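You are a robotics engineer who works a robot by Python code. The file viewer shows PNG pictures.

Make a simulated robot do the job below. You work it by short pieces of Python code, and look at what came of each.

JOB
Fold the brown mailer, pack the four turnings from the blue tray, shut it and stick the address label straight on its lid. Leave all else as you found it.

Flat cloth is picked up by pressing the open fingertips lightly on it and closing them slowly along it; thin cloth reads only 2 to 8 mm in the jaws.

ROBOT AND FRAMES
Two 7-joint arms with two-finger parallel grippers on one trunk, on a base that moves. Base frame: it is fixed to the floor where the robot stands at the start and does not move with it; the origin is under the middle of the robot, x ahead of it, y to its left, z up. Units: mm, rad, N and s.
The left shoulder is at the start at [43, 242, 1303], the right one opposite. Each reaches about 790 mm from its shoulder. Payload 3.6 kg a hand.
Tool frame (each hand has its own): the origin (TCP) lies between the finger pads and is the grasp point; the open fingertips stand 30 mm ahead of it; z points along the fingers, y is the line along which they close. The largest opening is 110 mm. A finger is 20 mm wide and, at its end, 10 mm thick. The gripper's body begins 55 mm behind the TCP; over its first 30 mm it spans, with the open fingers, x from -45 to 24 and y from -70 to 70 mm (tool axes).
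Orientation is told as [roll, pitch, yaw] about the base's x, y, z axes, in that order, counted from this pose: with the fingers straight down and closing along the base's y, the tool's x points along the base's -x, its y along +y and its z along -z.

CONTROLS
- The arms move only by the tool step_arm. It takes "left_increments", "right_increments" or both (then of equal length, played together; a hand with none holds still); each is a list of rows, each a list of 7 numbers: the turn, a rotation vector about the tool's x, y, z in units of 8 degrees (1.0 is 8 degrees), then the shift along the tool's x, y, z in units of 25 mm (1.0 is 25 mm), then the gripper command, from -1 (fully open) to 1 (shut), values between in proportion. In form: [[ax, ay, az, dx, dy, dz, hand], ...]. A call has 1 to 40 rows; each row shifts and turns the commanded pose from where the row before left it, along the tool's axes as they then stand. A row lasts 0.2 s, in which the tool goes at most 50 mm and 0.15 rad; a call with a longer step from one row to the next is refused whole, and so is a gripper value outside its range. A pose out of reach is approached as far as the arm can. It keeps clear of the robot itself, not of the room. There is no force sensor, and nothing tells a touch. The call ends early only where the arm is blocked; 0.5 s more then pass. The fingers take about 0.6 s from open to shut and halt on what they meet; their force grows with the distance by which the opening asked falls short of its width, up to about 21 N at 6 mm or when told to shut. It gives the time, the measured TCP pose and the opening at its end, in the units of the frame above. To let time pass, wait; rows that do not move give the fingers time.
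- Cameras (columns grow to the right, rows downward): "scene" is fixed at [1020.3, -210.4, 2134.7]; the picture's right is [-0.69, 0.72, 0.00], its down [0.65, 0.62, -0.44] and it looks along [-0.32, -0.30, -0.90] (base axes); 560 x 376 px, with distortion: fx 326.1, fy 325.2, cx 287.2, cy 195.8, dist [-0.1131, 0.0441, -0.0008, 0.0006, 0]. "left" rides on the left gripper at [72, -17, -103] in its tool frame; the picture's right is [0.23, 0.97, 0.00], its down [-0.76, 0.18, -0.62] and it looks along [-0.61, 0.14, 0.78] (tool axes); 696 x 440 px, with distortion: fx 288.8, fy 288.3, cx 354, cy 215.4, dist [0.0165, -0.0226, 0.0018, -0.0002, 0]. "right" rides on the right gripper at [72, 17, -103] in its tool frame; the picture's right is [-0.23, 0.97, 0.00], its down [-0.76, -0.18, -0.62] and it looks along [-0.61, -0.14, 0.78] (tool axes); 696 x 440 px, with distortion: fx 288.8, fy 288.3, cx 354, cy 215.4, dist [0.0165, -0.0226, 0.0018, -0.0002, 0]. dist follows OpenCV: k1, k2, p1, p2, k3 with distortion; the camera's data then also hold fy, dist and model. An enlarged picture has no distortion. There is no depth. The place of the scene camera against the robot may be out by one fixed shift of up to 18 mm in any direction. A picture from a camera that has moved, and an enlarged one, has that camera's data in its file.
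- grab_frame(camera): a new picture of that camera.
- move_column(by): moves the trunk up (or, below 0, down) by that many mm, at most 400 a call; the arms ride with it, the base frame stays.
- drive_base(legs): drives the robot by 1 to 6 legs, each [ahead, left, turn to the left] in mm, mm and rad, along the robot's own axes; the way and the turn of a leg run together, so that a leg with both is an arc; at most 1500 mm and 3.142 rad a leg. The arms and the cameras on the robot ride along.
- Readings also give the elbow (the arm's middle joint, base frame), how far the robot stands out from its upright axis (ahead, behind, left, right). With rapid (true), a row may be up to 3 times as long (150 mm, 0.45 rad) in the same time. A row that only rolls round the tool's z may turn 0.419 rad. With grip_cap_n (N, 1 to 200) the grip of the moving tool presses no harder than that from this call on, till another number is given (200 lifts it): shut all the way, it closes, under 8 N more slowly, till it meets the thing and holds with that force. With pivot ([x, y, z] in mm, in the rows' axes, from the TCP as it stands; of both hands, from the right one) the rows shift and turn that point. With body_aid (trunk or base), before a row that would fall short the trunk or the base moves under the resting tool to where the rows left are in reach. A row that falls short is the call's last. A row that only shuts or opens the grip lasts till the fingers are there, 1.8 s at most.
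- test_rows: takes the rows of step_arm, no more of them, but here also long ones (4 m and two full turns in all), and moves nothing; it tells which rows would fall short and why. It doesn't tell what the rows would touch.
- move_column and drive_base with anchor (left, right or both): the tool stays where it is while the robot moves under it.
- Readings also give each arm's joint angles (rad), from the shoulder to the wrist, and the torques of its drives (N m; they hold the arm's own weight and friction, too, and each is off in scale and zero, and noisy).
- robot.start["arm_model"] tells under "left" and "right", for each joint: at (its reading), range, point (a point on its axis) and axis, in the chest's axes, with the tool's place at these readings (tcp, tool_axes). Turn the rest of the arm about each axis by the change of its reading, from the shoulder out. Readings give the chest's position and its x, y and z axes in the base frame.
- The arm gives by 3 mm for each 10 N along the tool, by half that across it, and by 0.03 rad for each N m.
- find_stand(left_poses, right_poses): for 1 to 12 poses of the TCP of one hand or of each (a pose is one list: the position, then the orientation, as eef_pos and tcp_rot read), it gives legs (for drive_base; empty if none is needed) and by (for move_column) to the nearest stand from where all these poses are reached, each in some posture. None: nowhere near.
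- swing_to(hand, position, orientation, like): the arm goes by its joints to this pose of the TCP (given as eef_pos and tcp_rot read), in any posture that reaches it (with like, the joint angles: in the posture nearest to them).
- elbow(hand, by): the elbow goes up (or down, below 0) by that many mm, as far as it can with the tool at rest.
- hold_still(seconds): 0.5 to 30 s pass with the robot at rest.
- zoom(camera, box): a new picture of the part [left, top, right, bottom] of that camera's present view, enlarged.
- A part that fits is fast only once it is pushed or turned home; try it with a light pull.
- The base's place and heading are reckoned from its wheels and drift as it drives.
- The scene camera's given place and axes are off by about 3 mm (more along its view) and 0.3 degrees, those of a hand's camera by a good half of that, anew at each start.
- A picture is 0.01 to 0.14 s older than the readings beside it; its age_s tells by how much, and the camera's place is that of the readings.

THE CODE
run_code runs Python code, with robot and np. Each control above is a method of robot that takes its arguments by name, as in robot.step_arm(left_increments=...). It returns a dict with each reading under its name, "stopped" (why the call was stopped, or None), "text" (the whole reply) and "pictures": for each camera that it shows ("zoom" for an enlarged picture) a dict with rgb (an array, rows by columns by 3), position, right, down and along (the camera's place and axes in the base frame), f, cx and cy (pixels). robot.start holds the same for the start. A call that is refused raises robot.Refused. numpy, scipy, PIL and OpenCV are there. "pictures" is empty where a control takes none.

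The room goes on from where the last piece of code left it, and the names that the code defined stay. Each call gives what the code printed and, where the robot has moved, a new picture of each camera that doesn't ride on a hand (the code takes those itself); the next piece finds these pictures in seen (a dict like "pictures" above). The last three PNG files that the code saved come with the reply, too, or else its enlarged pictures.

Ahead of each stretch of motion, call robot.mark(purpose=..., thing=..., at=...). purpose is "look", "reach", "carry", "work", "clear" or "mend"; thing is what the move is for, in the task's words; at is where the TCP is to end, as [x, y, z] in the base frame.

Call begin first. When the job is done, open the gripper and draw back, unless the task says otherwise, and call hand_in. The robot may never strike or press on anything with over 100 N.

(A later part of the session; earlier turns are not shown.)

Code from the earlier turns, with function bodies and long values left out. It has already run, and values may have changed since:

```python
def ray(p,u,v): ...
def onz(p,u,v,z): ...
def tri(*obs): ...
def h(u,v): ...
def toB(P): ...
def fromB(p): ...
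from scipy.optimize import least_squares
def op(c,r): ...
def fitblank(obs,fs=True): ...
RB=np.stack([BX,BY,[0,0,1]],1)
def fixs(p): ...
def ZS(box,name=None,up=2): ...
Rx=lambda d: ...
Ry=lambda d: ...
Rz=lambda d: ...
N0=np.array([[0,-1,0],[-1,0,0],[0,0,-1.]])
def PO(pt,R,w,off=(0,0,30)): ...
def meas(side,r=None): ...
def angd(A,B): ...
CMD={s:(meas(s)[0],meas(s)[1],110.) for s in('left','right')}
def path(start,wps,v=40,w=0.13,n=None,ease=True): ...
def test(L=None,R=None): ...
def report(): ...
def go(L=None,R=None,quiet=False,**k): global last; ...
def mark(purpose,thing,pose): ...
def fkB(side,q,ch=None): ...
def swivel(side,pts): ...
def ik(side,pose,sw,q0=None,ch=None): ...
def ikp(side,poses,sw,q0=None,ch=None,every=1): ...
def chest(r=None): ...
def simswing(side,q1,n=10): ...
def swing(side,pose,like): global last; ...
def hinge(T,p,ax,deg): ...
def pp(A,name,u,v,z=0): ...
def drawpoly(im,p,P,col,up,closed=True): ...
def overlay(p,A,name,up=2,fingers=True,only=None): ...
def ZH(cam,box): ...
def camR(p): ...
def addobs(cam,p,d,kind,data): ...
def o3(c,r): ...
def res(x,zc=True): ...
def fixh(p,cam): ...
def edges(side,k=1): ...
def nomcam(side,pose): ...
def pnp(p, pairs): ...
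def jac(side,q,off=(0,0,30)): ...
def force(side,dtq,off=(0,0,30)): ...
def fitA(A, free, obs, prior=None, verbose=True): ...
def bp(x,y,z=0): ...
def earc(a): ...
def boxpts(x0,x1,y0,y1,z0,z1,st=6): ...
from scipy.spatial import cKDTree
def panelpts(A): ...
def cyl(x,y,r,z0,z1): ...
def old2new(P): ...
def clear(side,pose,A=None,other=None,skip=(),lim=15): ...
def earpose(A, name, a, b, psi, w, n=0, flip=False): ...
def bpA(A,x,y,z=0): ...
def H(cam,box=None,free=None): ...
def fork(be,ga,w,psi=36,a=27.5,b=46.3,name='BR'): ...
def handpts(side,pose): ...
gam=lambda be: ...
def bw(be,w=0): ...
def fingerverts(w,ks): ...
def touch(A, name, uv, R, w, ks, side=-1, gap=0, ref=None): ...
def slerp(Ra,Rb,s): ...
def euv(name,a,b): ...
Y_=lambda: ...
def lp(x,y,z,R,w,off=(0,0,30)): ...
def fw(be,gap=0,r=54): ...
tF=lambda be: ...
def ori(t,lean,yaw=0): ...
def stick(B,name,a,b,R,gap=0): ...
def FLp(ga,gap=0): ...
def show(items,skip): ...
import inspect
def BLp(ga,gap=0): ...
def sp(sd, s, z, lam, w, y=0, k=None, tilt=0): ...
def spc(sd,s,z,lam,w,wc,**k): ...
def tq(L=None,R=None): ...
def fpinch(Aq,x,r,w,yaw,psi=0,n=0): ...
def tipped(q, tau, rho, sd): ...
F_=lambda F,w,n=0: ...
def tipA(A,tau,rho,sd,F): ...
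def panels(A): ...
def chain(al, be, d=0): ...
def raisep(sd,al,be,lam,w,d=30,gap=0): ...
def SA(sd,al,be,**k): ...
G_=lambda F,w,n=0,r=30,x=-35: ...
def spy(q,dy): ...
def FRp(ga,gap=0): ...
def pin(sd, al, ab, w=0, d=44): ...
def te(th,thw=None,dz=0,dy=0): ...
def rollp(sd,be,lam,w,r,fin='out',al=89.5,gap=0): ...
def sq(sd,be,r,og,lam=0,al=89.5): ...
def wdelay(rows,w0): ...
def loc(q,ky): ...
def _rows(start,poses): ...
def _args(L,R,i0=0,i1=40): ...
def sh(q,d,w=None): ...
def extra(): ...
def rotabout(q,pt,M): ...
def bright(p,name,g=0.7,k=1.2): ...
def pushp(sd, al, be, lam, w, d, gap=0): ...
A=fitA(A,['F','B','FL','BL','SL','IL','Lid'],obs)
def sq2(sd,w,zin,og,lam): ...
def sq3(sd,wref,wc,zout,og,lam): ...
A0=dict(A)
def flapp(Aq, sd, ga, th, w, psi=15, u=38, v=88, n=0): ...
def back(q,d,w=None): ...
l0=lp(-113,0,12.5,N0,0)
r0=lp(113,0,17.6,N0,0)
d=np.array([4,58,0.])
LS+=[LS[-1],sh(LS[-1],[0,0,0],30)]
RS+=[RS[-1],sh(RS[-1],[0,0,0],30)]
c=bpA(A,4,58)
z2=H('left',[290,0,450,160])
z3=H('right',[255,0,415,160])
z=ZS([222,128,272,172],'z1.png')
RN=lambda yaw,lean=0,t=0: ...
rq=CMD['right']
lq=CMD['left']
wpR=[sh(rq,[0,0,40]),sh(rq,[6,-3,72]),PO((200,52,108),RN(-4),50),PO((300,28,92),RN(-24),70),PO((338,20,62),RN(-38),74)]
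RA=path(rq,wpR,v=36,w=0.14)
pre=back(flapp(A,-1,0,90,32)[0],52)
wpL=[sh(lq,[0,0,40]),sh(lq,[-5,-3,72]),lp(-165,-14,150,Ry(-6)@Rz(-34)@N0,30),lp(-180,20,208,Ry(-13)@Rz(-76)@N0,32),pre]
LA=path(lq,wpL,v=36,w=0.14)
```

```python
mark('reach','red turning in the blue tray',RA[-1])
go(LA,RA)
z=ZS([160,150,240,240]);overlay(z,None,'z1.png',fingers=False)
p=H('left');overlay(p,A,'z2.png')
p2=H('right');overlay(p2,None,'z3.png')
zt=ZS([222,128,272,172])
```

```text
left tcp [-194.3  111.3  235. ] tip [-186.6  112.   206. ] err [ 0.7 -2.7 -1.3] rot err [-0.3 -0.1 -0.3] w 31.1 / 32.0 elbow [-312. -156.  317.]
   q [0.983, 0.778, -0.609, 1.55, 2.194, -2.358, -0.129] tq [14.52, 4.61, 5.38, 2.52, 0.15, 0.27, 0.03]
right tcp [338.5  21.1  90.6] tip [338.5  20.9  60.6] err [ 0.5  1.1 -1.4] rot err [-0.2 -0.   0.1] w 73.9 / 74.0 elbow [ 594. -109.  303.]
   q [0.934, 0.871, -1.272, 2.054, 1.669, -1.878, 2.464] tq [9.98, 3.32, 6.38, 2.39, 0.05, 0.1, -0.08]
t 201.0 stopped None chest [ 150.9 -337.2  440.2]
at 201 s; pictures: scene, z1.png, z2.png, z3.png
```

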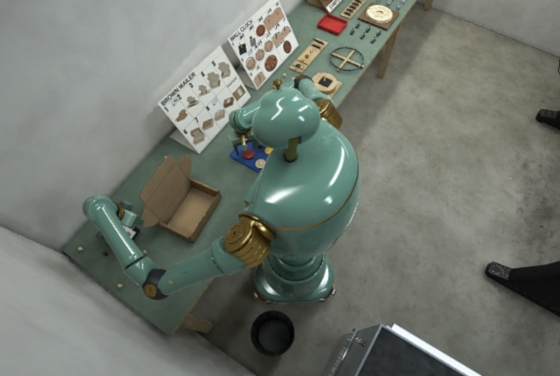

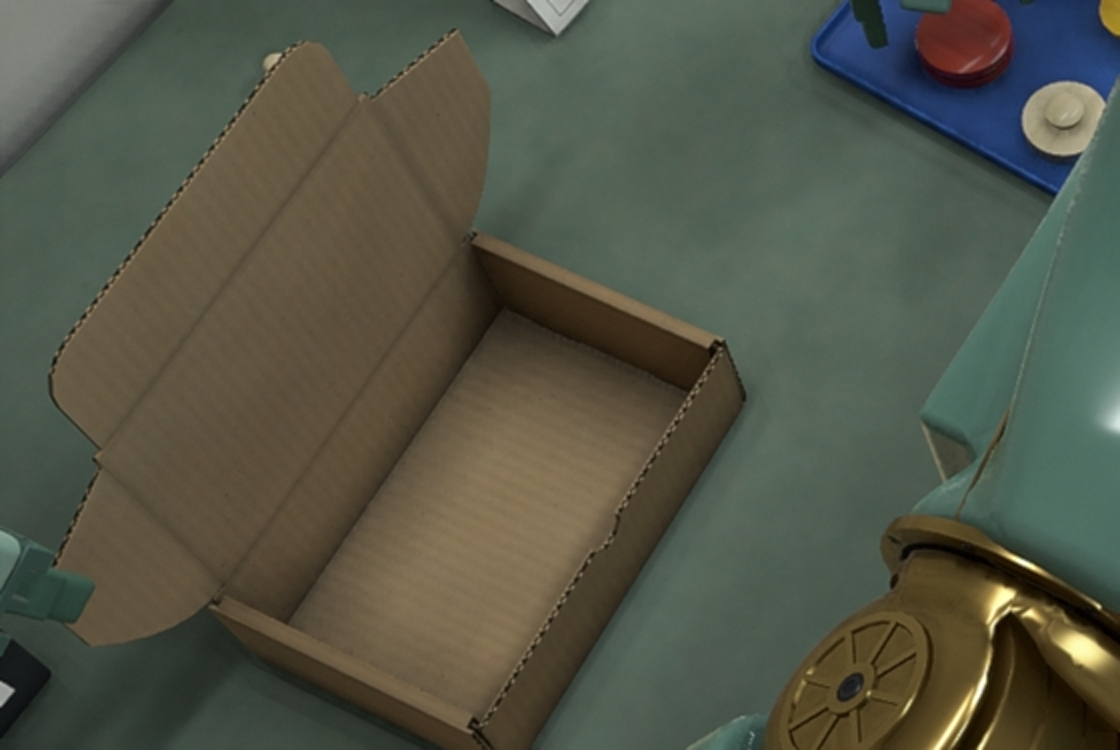

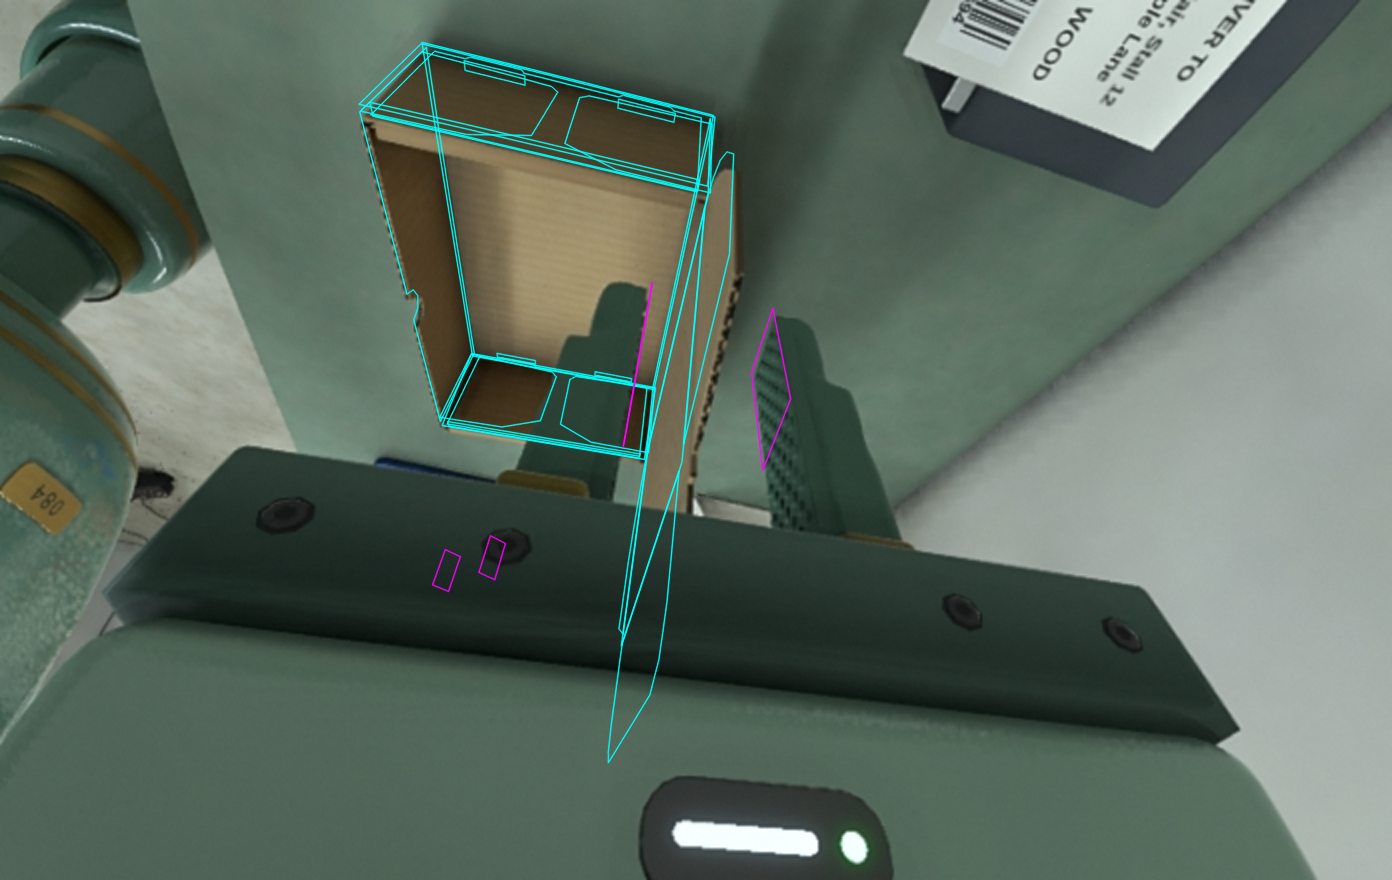

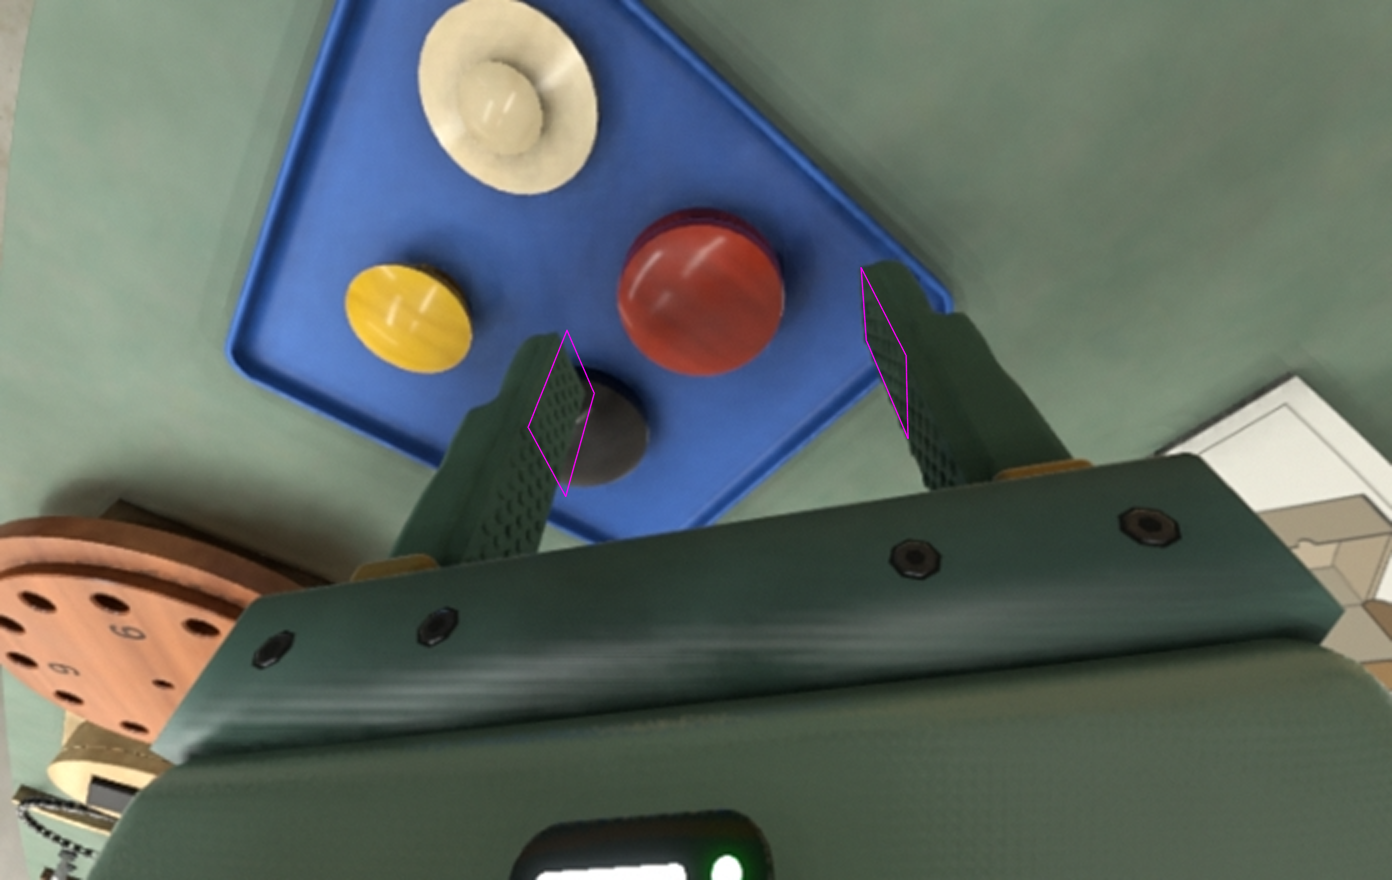

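```python
overlay(zt,None,'z1.png',fingers=False)
zh=H('right',[150,0,430,260]);overlay(zh,None,'z2.png',fingers=False)
zb=ZS([196,176,222,202]);overlay(zb,None,'z3.png',fingers=False)
```

```text
at 201 s; pictures: z1.png, z2.png, z3.png
```

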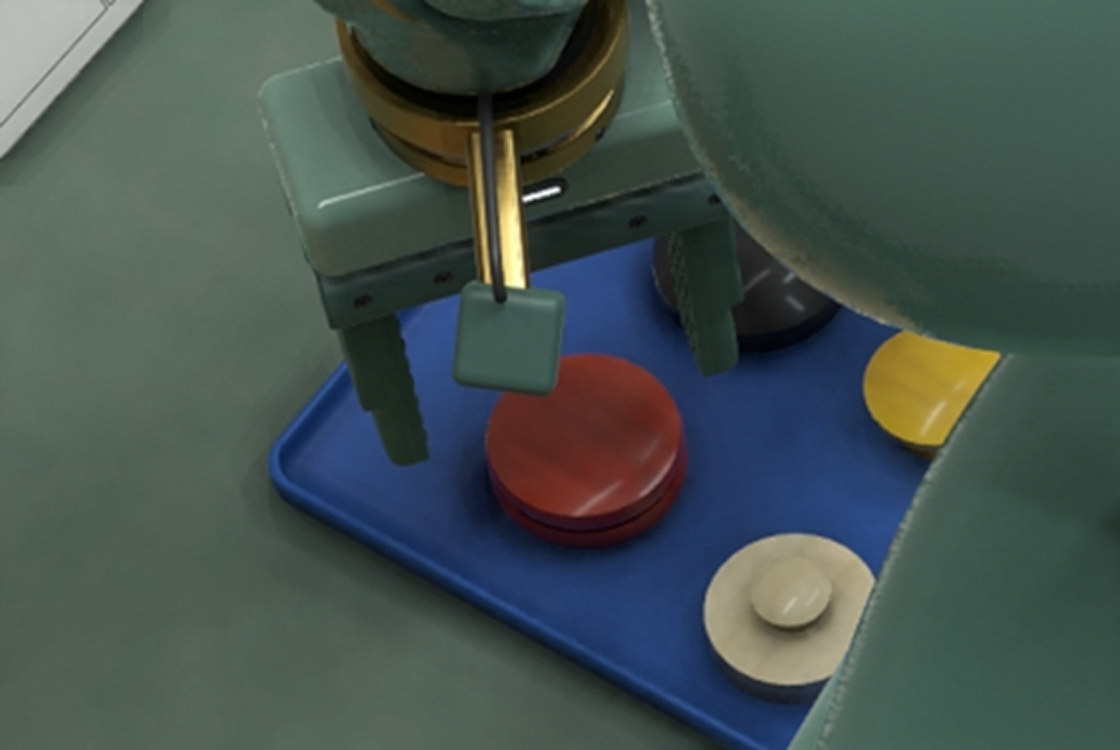

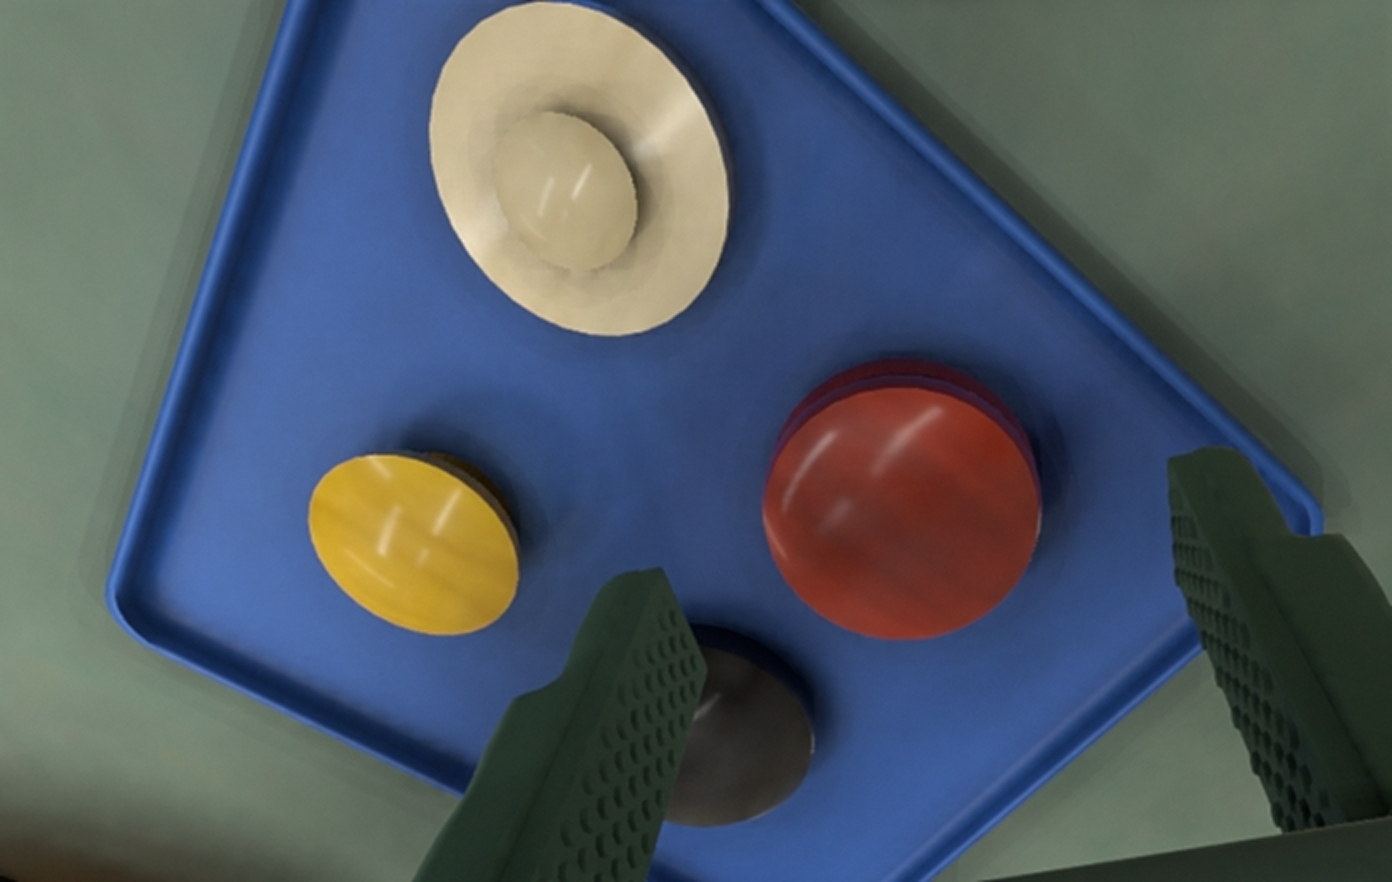

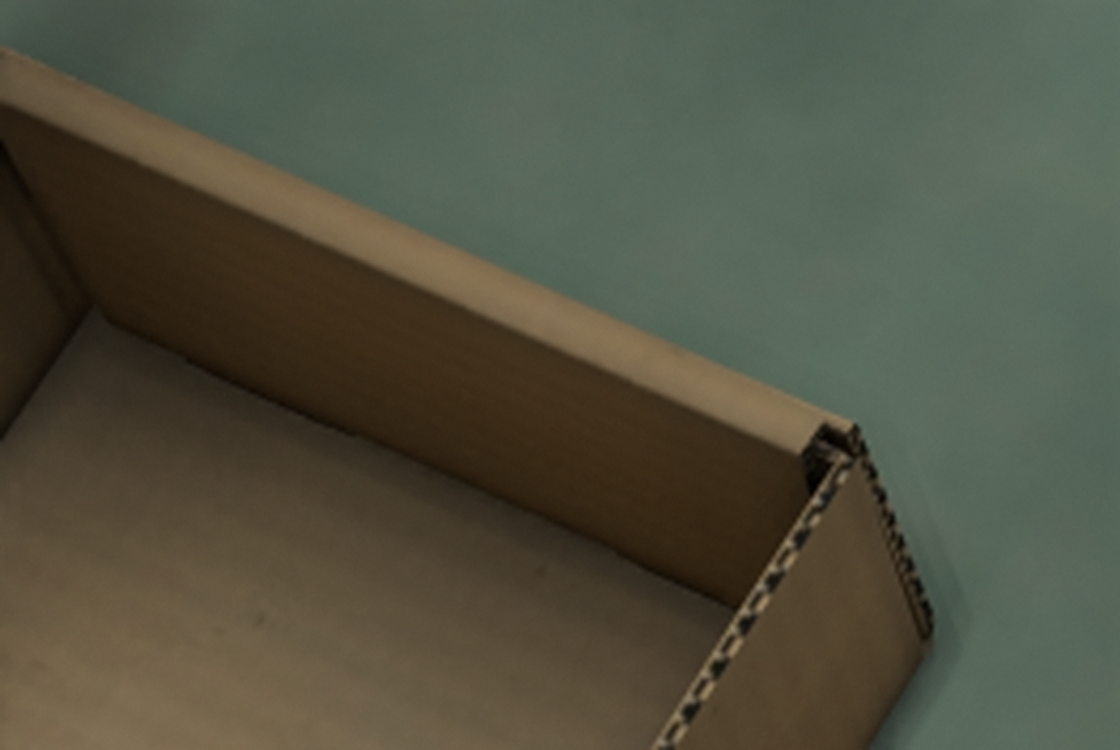

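```python
def circ(obs,x0,zp=None):
    def f(x):
        out=[]
        for p_,pts in obs:
            for u,v in pts:
                o,d=ray(p_,*h(u,v));o=toB(o);d=RB.T@d;P=o+d*(x[2]-o[2])/d[2];out.append(np.hypot(P[0]-x[0],P[1]-x[1])-x[3])
        if zp: out.append((x[2]-zp[0])/zp[1])
        return out
    r=least_squares(f,x0);return np.round(r.x,1),np.round(np.abs(r.fun).max(),1)
print('red',circ([(zh,[(764,512),(900,388),(1038,520),(900,639),(800,422),(995,420),(810,605),(1000,598)]),(zt,[(486,436),(585,354),(683,432),(585,518),(515,492),(655,378),(655,492)])],[346,22,20,27]))
print('cream',circ([(zh,[(430,130),(545,2),(729,200),(612,336),(475,265),(660,45),(465,35),(700,285)]),(zt,[(704,612),(795,533),(790,686),(728,556),(730,665),(858,556)])],[335,-53,12,24]))
print('knob',circ([(zh,[(495,180),(555,111),(637,200),(580,272),(520,245),(610,135)]),(zt,[(750,592),(790,558),(831,592),(790,627)])],[335,-53,25,10]))
print('yellow',circ([(zh,[(309,520),(380,454),(519,565),(445,635),(350,600),(470,485)]),(zt,[(864,385),(890,338),(925,446),(880,422)])],[413,-48,20,21]))
print('black',circ([(zh,[(814,745),(710,826),(780,800),(720,645),(780,680)]),(zt,[(653,258),(760,335),(820,315),(670,300),(668,212)])],[421,20,20,26]))
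print('tray corner',tri((zh,*h(1318,515)),(zt,*h(272,470))), toB(tri((zh,*h(1318,515)),(zt,*h(272,470)))[0]))
```

```text
red (array([349.6,  25.5,  19.7,  26.4]), np.float64(2.2))
cream (array([337.8, -50.6,  12.7,  24.1]), np.float64(2.2))
knob (array([338.4, -50.6,  21.8,  11.1]), np.float64(2.1))
yellow (array([412.9, -46. ,  23.4,  20. ]), np.float64(2.0))
black (array([417.6,  18.3,  27.3,  27.1]), np.float64(1.0))
tray corner (array([ 601.05089581, -972.04999556,  863.61491348]), [1.4, 1.4]) [301.52026438 100.7467192   -0.58508652]
at 201 s; pictures: none, as the robot has not moved
```

```python
print(circ([(zh,[(764,512),(900,388),(1038,520),(900,639),(800,422),(995,420),(810,605),(1000,598)])],[346,22,20,27],(19.7,.1)))
print(circ([(zh,[(495,180),(555,111),(637,200),(580,272),(520,245),(610,135)])],[335,-53,22,10],(22,.1)))
print(circ([(zh,[(309,520),(380,454),(519,565),(445,635),(350,600),(470,485)])],[413,-48,23,21],(23,.1)))
print(circ([(zh,[(814,745),(710,826),(780,800),(720,645),(780,680)])],[421,20,20,26],(24,.1)))
obs=[(z,h(720,345),'F',(112,-144.3)),(z,h(478,727),'F',(-112,-144.3)),(z,h(97,459),'Lid',(-104.5,288)),(z,h(363,97),'Lid',(104.5,288)),(z,h(456,31),'LR',(165,259.5)),(z,h(92,645),'LL',(-165,207.5)),(z,h(503,309),'floor',(108,73.8)),(z,h(742,400),'floor',(114.5,-73.8)),
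(p,h(364,116),'F',(-112,-144.3)),(p,h(443,424),'F',(112,-144.3)),(p,h(735,277),'LL',(-165,259.5)),(p,h(728,170),'LL',(-165,207.5)),(p,h(690,487),'Lid',(-104.5,288))]
A=fitA(A,['x','y','yaw','F','Lid','LL','LR'],obs,prior={'LL':3,'LR':3})
spots={'red':(-26,-32),'black':(53,-32),'yellow':(2,27),'cream':(62,28)}
for k,(x,y) in spots.items():
    q=lp(x,y,5,N0,60);print(k,np.round(q[0]),clear('right',q,A,lim=8),tq(None,[lp(x,y,95,N0,60),q]))
```

```text
(array([351.2,  24.7,  19.7,  26.5]), np.float64(0.4))
(array([339.6, -50.9,  22. ,  11.2]), np.float64(0.4))
(array([414.1, -45.7,  23. ,  19.7]), np.float64(0.5))
(array([420. ,  19.9,  24. ,  26.7]), np.float64(0.7))
{'x': -17.0, 'y': 58.5, 'yaw': 6.9, 'F': 87.7, 'Lid': 0.9, 'LL': 1.3, 'LR': 0.7} res [-0.2 -0.9 -0.5 -2.3 -0.1 -0.3 -2.3  1.4  0.6  2.9  0.7  1.4  1.8  0.3  0.8 -2.4  0.5  0.2  1.6  1.7  1.4  0.8 -2.  -0.7  2.8  0.9  1.4  0.6  0.2  0.9 -0.7 -2.  -1.  -0.5  0.9 -0.1 -2.2 -1.6 -4.2]
red [-39.  24.  35.] ['f+-floor 5', 'f--floor 5'] every row is in reach
black [39. 33. 35.] ['f+-floor 5', 'f--floor 5'] every row is in reach
yellow [-18.  86.  35.] ['f+-floor 5', 'f--floor 5', 'body-Lid 3', 'wrist-Lid 5', 'wrist-Tuck 6'] right hand would fall short: row 2 (row 2: joint 2 at its end (1 is at the shoulder); short by 28.0 mm and 0.0 rad; the last pose is in reach with the trunk moved by -100.0 mm; with body_aid the robot looks for a place from which 
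cream [41. 94. 35.] ['f+-floor 5', 'f--floor 5', 'f--BR 5', 'f--TR 4', 'f--IR 4', 'body-Lid 2', 'wrist-Lid 4', 'wrist-Tuck 5'] every row is in reach
at 201 s; pictures: scene
```

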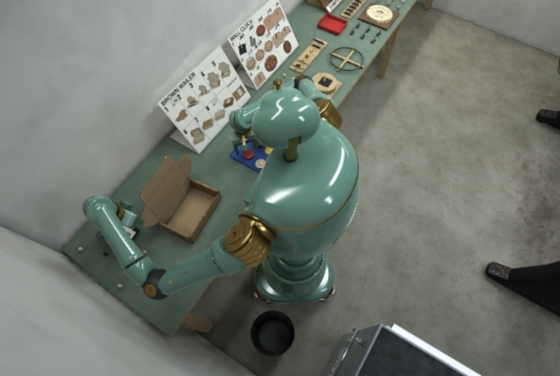

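```python
A.update(x=-18.5,y=58,LL=0,LR=0)
g=PO((350.6,25,4.5),RN(-38),70)
RG=path(CMD['right'],[PO((349,24.5,30),RN(-38),72),g],v=22)
RG+=[(g[0],g[1],0.)]
mark('reach','red turning',g)
go(None,RG)
p2=H('right');overlay(p2,None,'z3.png')
```

```text
left tcp [-192.5  111.9  234.3] tip [-184.7  112.7  205.3] err [ 2.5 -2.1 -2. ] rot err [-0.3 -0.  -0.1] w 31.1 / 32.0 elbow [-313. -155.  319.]
   q [0.981, 0.778, -0.607, 1.552, 2.19, -2.354, -0.129] tq [15.0, 5.03, 5.12, 2.85, 0.17, 0.19, 0.07]
right tcp [349.6  24.6  33.5] tip [349.6  24.5   3.5] err [-1.  -0.4 -1. ] rot err [-0.2 -0.   0.1] w 53.2 / 0.0 elbow [ 594. -123.  276.]
   q [0.796, 0.848, -1.244, 1.927, 1.499, -1.745, 2.307] tq [9.71, 3.78, 5.57, 2.84, 0.16, 0.03, -0.02]
t 203.4 stopped None chest [ 150.9 -337.3  440. ]
at 203 s; pictures: scene, z3.png
```

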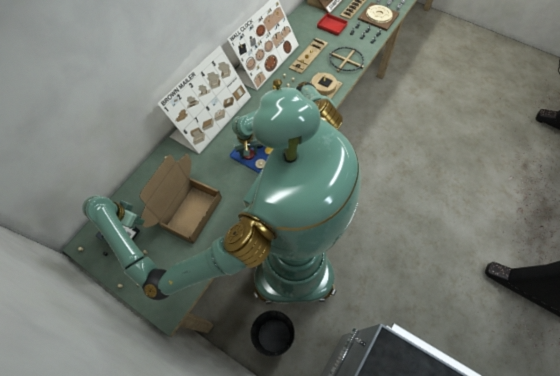

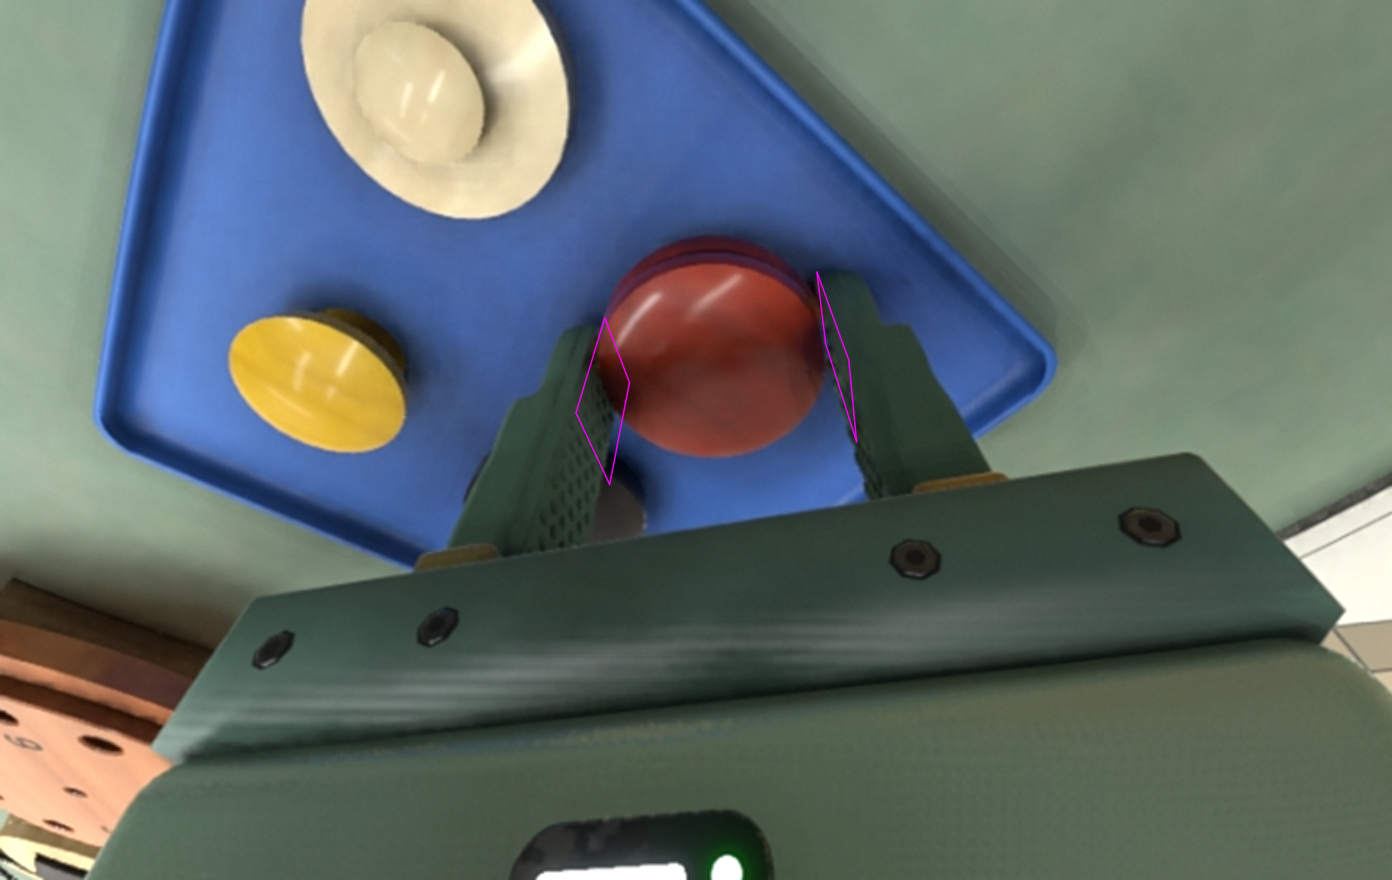

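```python
def itempts(q,r,hh,below):
    c=q[0]+q[1][:,2]*30;a=np.linspace(0,2*np.pi,24,endpoint=False)
    return np.array([c+[r*np.cos(t),r*np.sin(t),z_-below] for t in a for z_ in(0,hh)])
def itemclear(q,r,hh,below):
    t=cKDTree(itempts(q,r,hh,below));out=[]
    for n,Q in panelpts(A).items():
        if n=='floor': continue
        d=t.query(Q)[0].min()
        if d<10: out.append('%s %.0f'%(n,d))
    return out
def carry(x,y,z,Rf,via):
    R0=CMD['right'][1];t0=CMD['right'][0]+R0[:,2]*30
    end=lp(x,y,z,Rf,0);e=end[0]+end[1][:,2]*30
    wps=[PO(t0+[-3,0,34],slerp(R0,end[1],0.04),0)]+[PO(v,slerp(R0,end[1],f),0) for v,f in via]+[PO(e+[3,0,42],end[1],0),end]
    return path(CMD['right'],wps,v=38,w=0.14)
RC=carry(-26,-32,5.3,N0,[((270,24,92),0.45),((140,22,106),0.95),((20,24,98),1),((-26,24,76),1)])
for q in RC: print(np.round(q[0]+q[1][:,2]*30),clear('right',(q[0],q[1],53),A,lim=8),itemclear(q,27,22,5))
print(tq(None,RC))
```

```text
[350.  25.  23.] ['f+-turn 1', 'f--turn 1'] []
[341.  25.  52.] [] []
[312.  25.  75.] [] []
[276.  24.  90.] [] []
[244.  24.  97.] [] []
[209.  23. 102.] [] []
[174.  22. 105.] [] []
[139.  22. 106.] [] []
[104.  22. 105.] [] []
[ 69.  23. 103.] [] []
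[ 34.  24. 100.] [] []
[-0. 24. 93.] [] []
[-28.  24.  74.] [] []
[-38.  23.  40.] [] []
[-40.  23.  16.] [] []
[-40.  23.   5.] ['f+-floor 6', 'f--floor 6'] []
every row is in reach
at 203 s; pictures: scene
```

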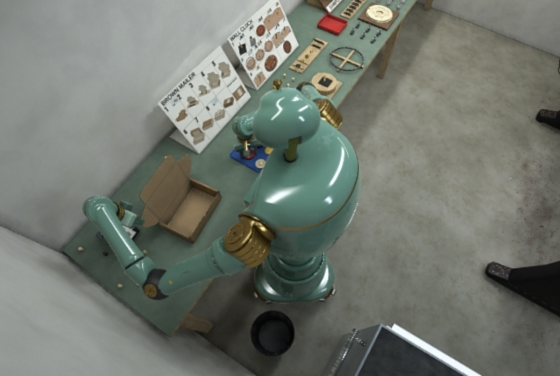

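```python
mark('carry','red turning (into the mailer)',RC[-1])
go(None,RC)
z=ZS([160,150,240,240]);overlay(z,None,'z1.png',fingers=False)
p2=H('right');overlay(p2,A,'z3.png')
```

```text
left tcp [-192.7  111.8  234.5] tip [-185.   112.6  205.5] err [ 2.3 -2.2 -1.8] rot err [-0.3 -0.  -0.1] w 31.1 / 32.0 elbow [-313. -155.  319.]
   q [0.983, 0.778, -0.607, 1.552, 2.192, -2.356, -0.127] tq [14.8, 4.82, 5.06, 2.81, 0.18, 0.18, 0.08]
right tcp [-40.9  23.6  34. ] tip [-40.9  23.3   4. ] err [-0.5  0.5 -1.3] rot err [-0.4 -0.  -0.2] w 53.2 / 0.0 elbow [220. -79. 290.]
   q [1.049, -0.415, -1.477, 0.747, 1.478, -1.688, 1.662] tq [12.09, -7.47, 4.56, 2.81, -0.03, 0.14, -0.06]
t 207.2 stopped None chest [ 150.6 -337.1  439.7]
at 207 s; pictures: scene, z1.png, z3.png
```

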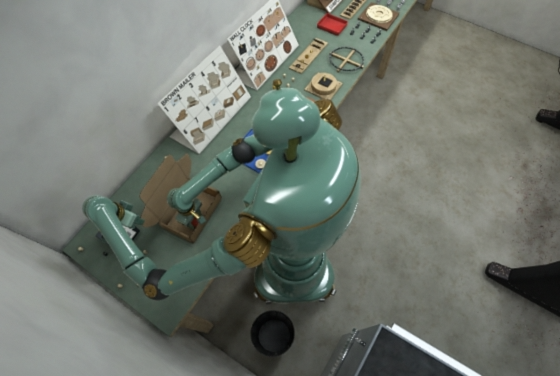

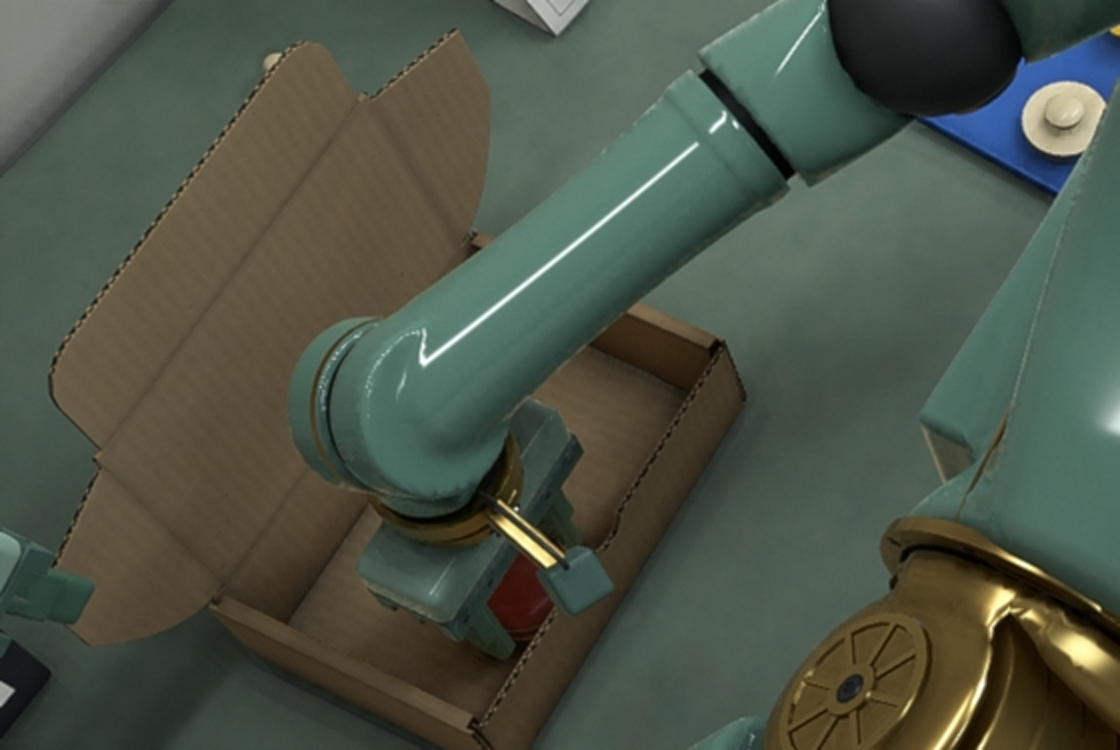

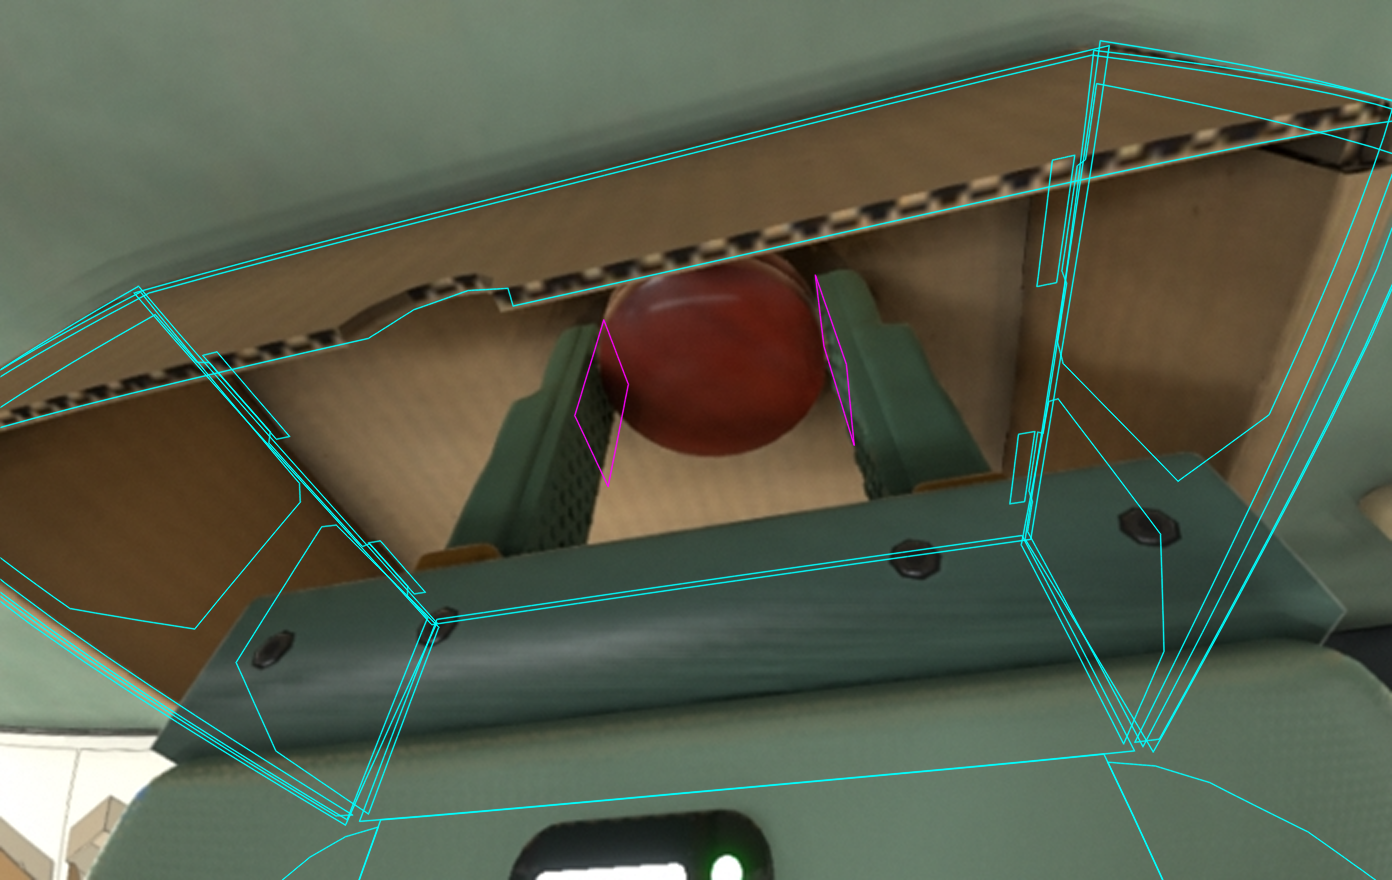

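```python
zl_=H('right',[450,80,620,260]);bright(zl_,'z1.png',0.6,1.3)
def fetch(wopen,via,g):
    q=CMD['right'];t0=q[0]+q[1][:,2]*30;e=g[0]+g[1][:,2]*30;o=(q[0],q[1],float(wopen))
    wps=[PO(t0+[2,0,36],q[1],wopen)]+[PO(v,slerp(q[1],g[1],f),wopen+(g[2]-wopen)*f) for v,f in via]+[PO(e+[-4,0,36],g[1],g[2]),g]
    return [o]+path(o,wps,v=40,w=0.14)
g=PO((420,19.5,4.5),RN(4),74)
RG=fetch(66,[((-22,24,78),0),((25,23,96),0.1),((150,22,100),0.4),((330,20,80),0.9),((400,19.5,60),1)],g)
for q in RG: print(np.round(q[0]+q[1][:,2]*30),round(q[2]),clear('right',q,A,lim=8,skip=('turn',)))
print(tq(None,RG))
```

```text
[-40.  23.   5.] 66 ['f+-floor 6', 'f--floor 6']
[-40.  23.  24.] 66 []
[-33.  24.  61.] 66 []
[-11.  24.  86.] 66 []
[26. 23. 96.] 67 []
[62. 23. 98.] 68 []
[99. 22. 99.] 68 []
[136.  22. 100.] 69 []
[173.  22. 100.] 70 []
[209.  21.  97.] 71 []
[246.  21.  93.] 71 []
[282.  20.  88.] 72 []
[318.  20.  82.] 73 []
[355.  20.  75.] 73 []
[391.  20.  65.] 74 []
[416.  20.  41.] 74 []
[420.  20.  16.] 74 ['f+-tray 7', 'f--tray 6']
[420.  20.   4.] 74 ['f+-tray 2', 'f--tray 1']
every row is in reach
at 207 s; pictures: scene, z1.png
```

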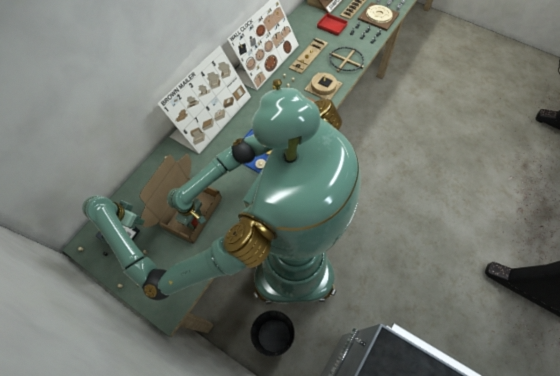

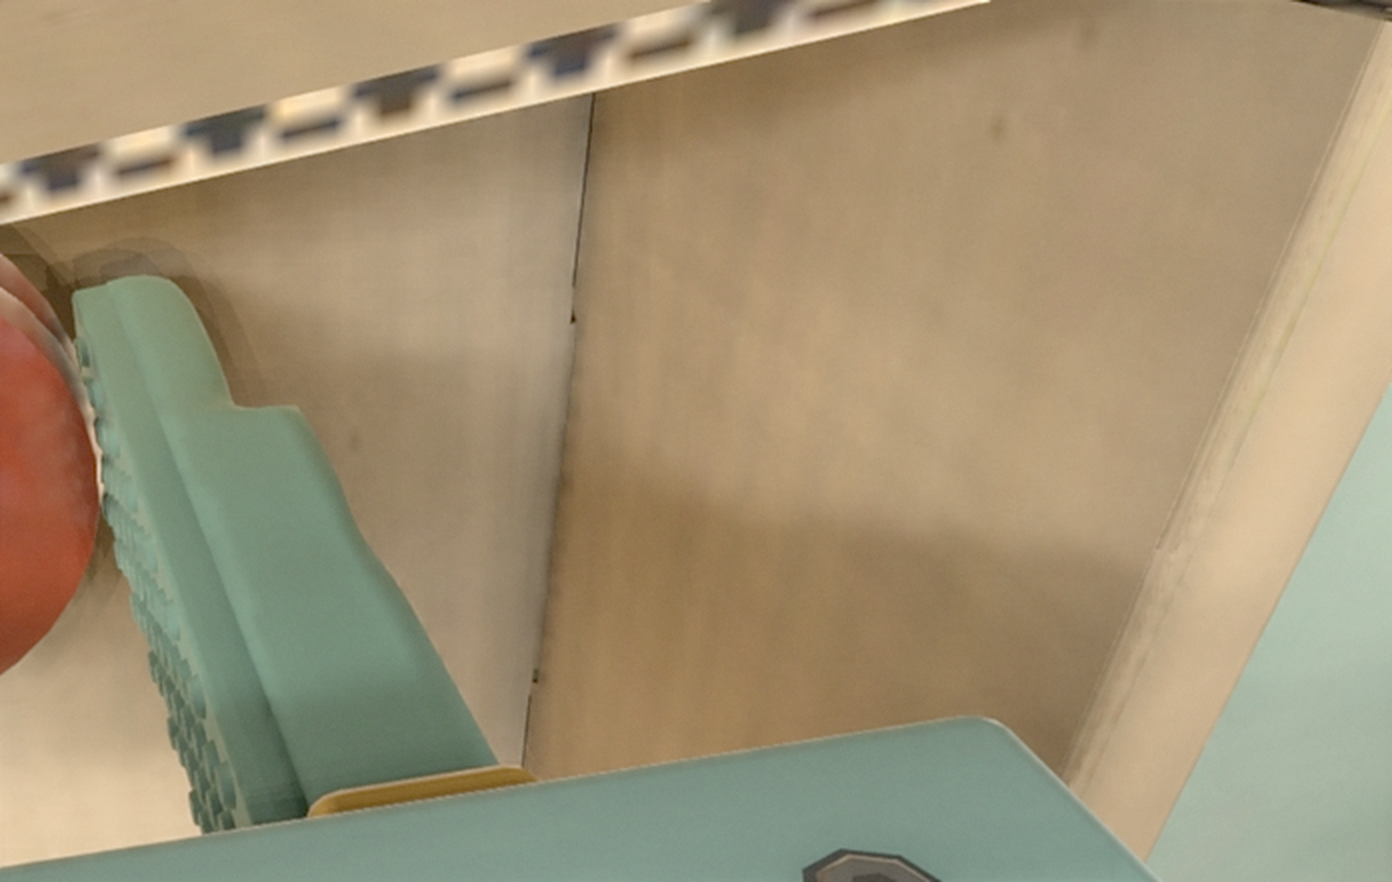

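```python
mark('reach','black turning in the blue tray',g)
go(None,RG+[(g[0],g[1],0.)])
z=ZS([160,130,270,240]);overlay(z,None,'z1.png',fingers=False)
p2=H('right');overlay(p2,None,'z3.png')
```

```text
left tcp [-192.4  111.8  234.6] tip [-184.7  112.6  205.6] err [ 2.6 -2.2 -1.7] rot err [-0.3 -0.  -0.1] w 31.1 / 32.0 elbow [-313. -155.  320.]
   q [0.984, 0.78, -0.609, 1.553, 2.194, -2.356, -0.124] tq [14.9, 5.07, 5.18, 2.84, 0.18, 0.18, 0.06]
right tcp [419.9  18.9  33.5] tip [419.8  18.7   3.5] err [-0.1 -0.6 -1. ] rot err [-0.3  0.  -0. ] w 53.2 / 0.0 elbow [ 637. -154.  307.]
   q [0.77, 1.047, -1.239, 1.953, 1.501, -1.588, 1.382] tq [9.1, 6.72, 6.17, 2.51, 0.02, 0.02, 0.0]
t 212.4 stopped None chest [ 150.9 -337.2  440.2]
at 212 s; pictures: scene, z1.png, z3.png
```

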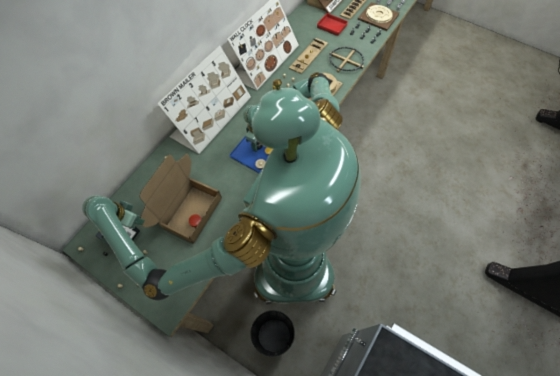

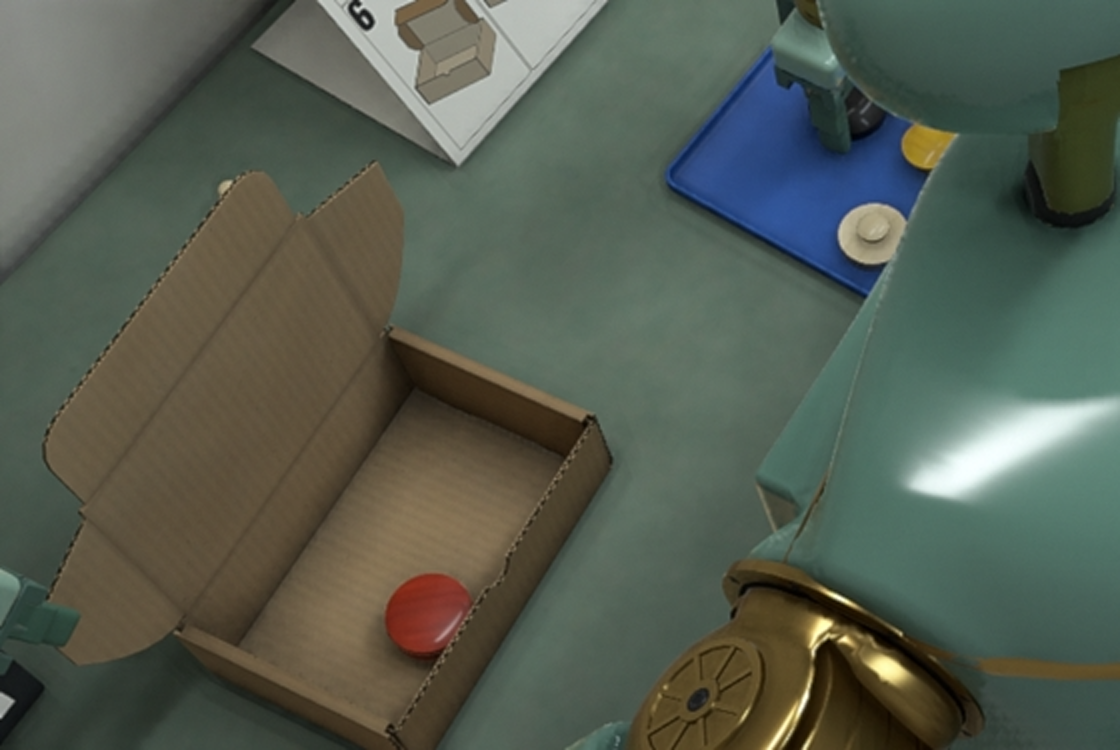

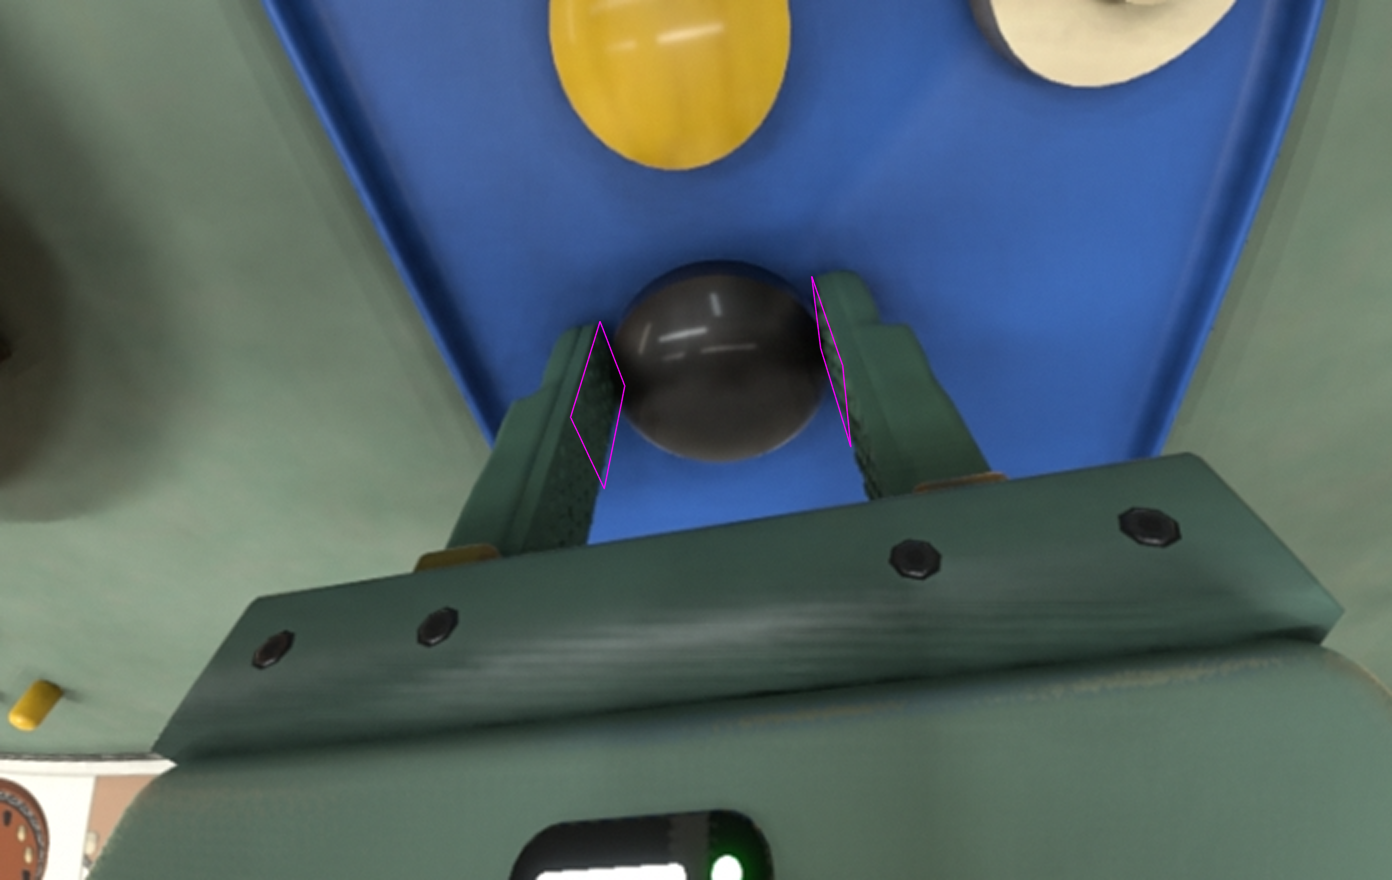

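```python
RC=carry(50,-31,5.3,N0,[((350,22,86),0.4),((230,27,102),0.9),((110,31,102),1),((48,33,88),1)])
for q in RC[-8:]: print(np.round(q[0]+q[1][:,2]*30),clear('right',(q[0],q[1],53),A,lim=10),itemclear(q,27,26,5))
print(tq(None,RC))
```

```text
[171.  29. 102.] [] []
[136.  30. 102.] [] []
[101.  31. 102.] [] []
[62. 33. 95.] [] []
[43. 33. 78.] [] []
[37. 33. 40.] [] []
[35. 33. 16.] [] []
[35. 33.  5.] ['f+-table 8.9', 'f+-floor 6', 'f--table 8.9', 'f--floor 6'] []
every row is in reach
at 212 s; pictures: scene
```

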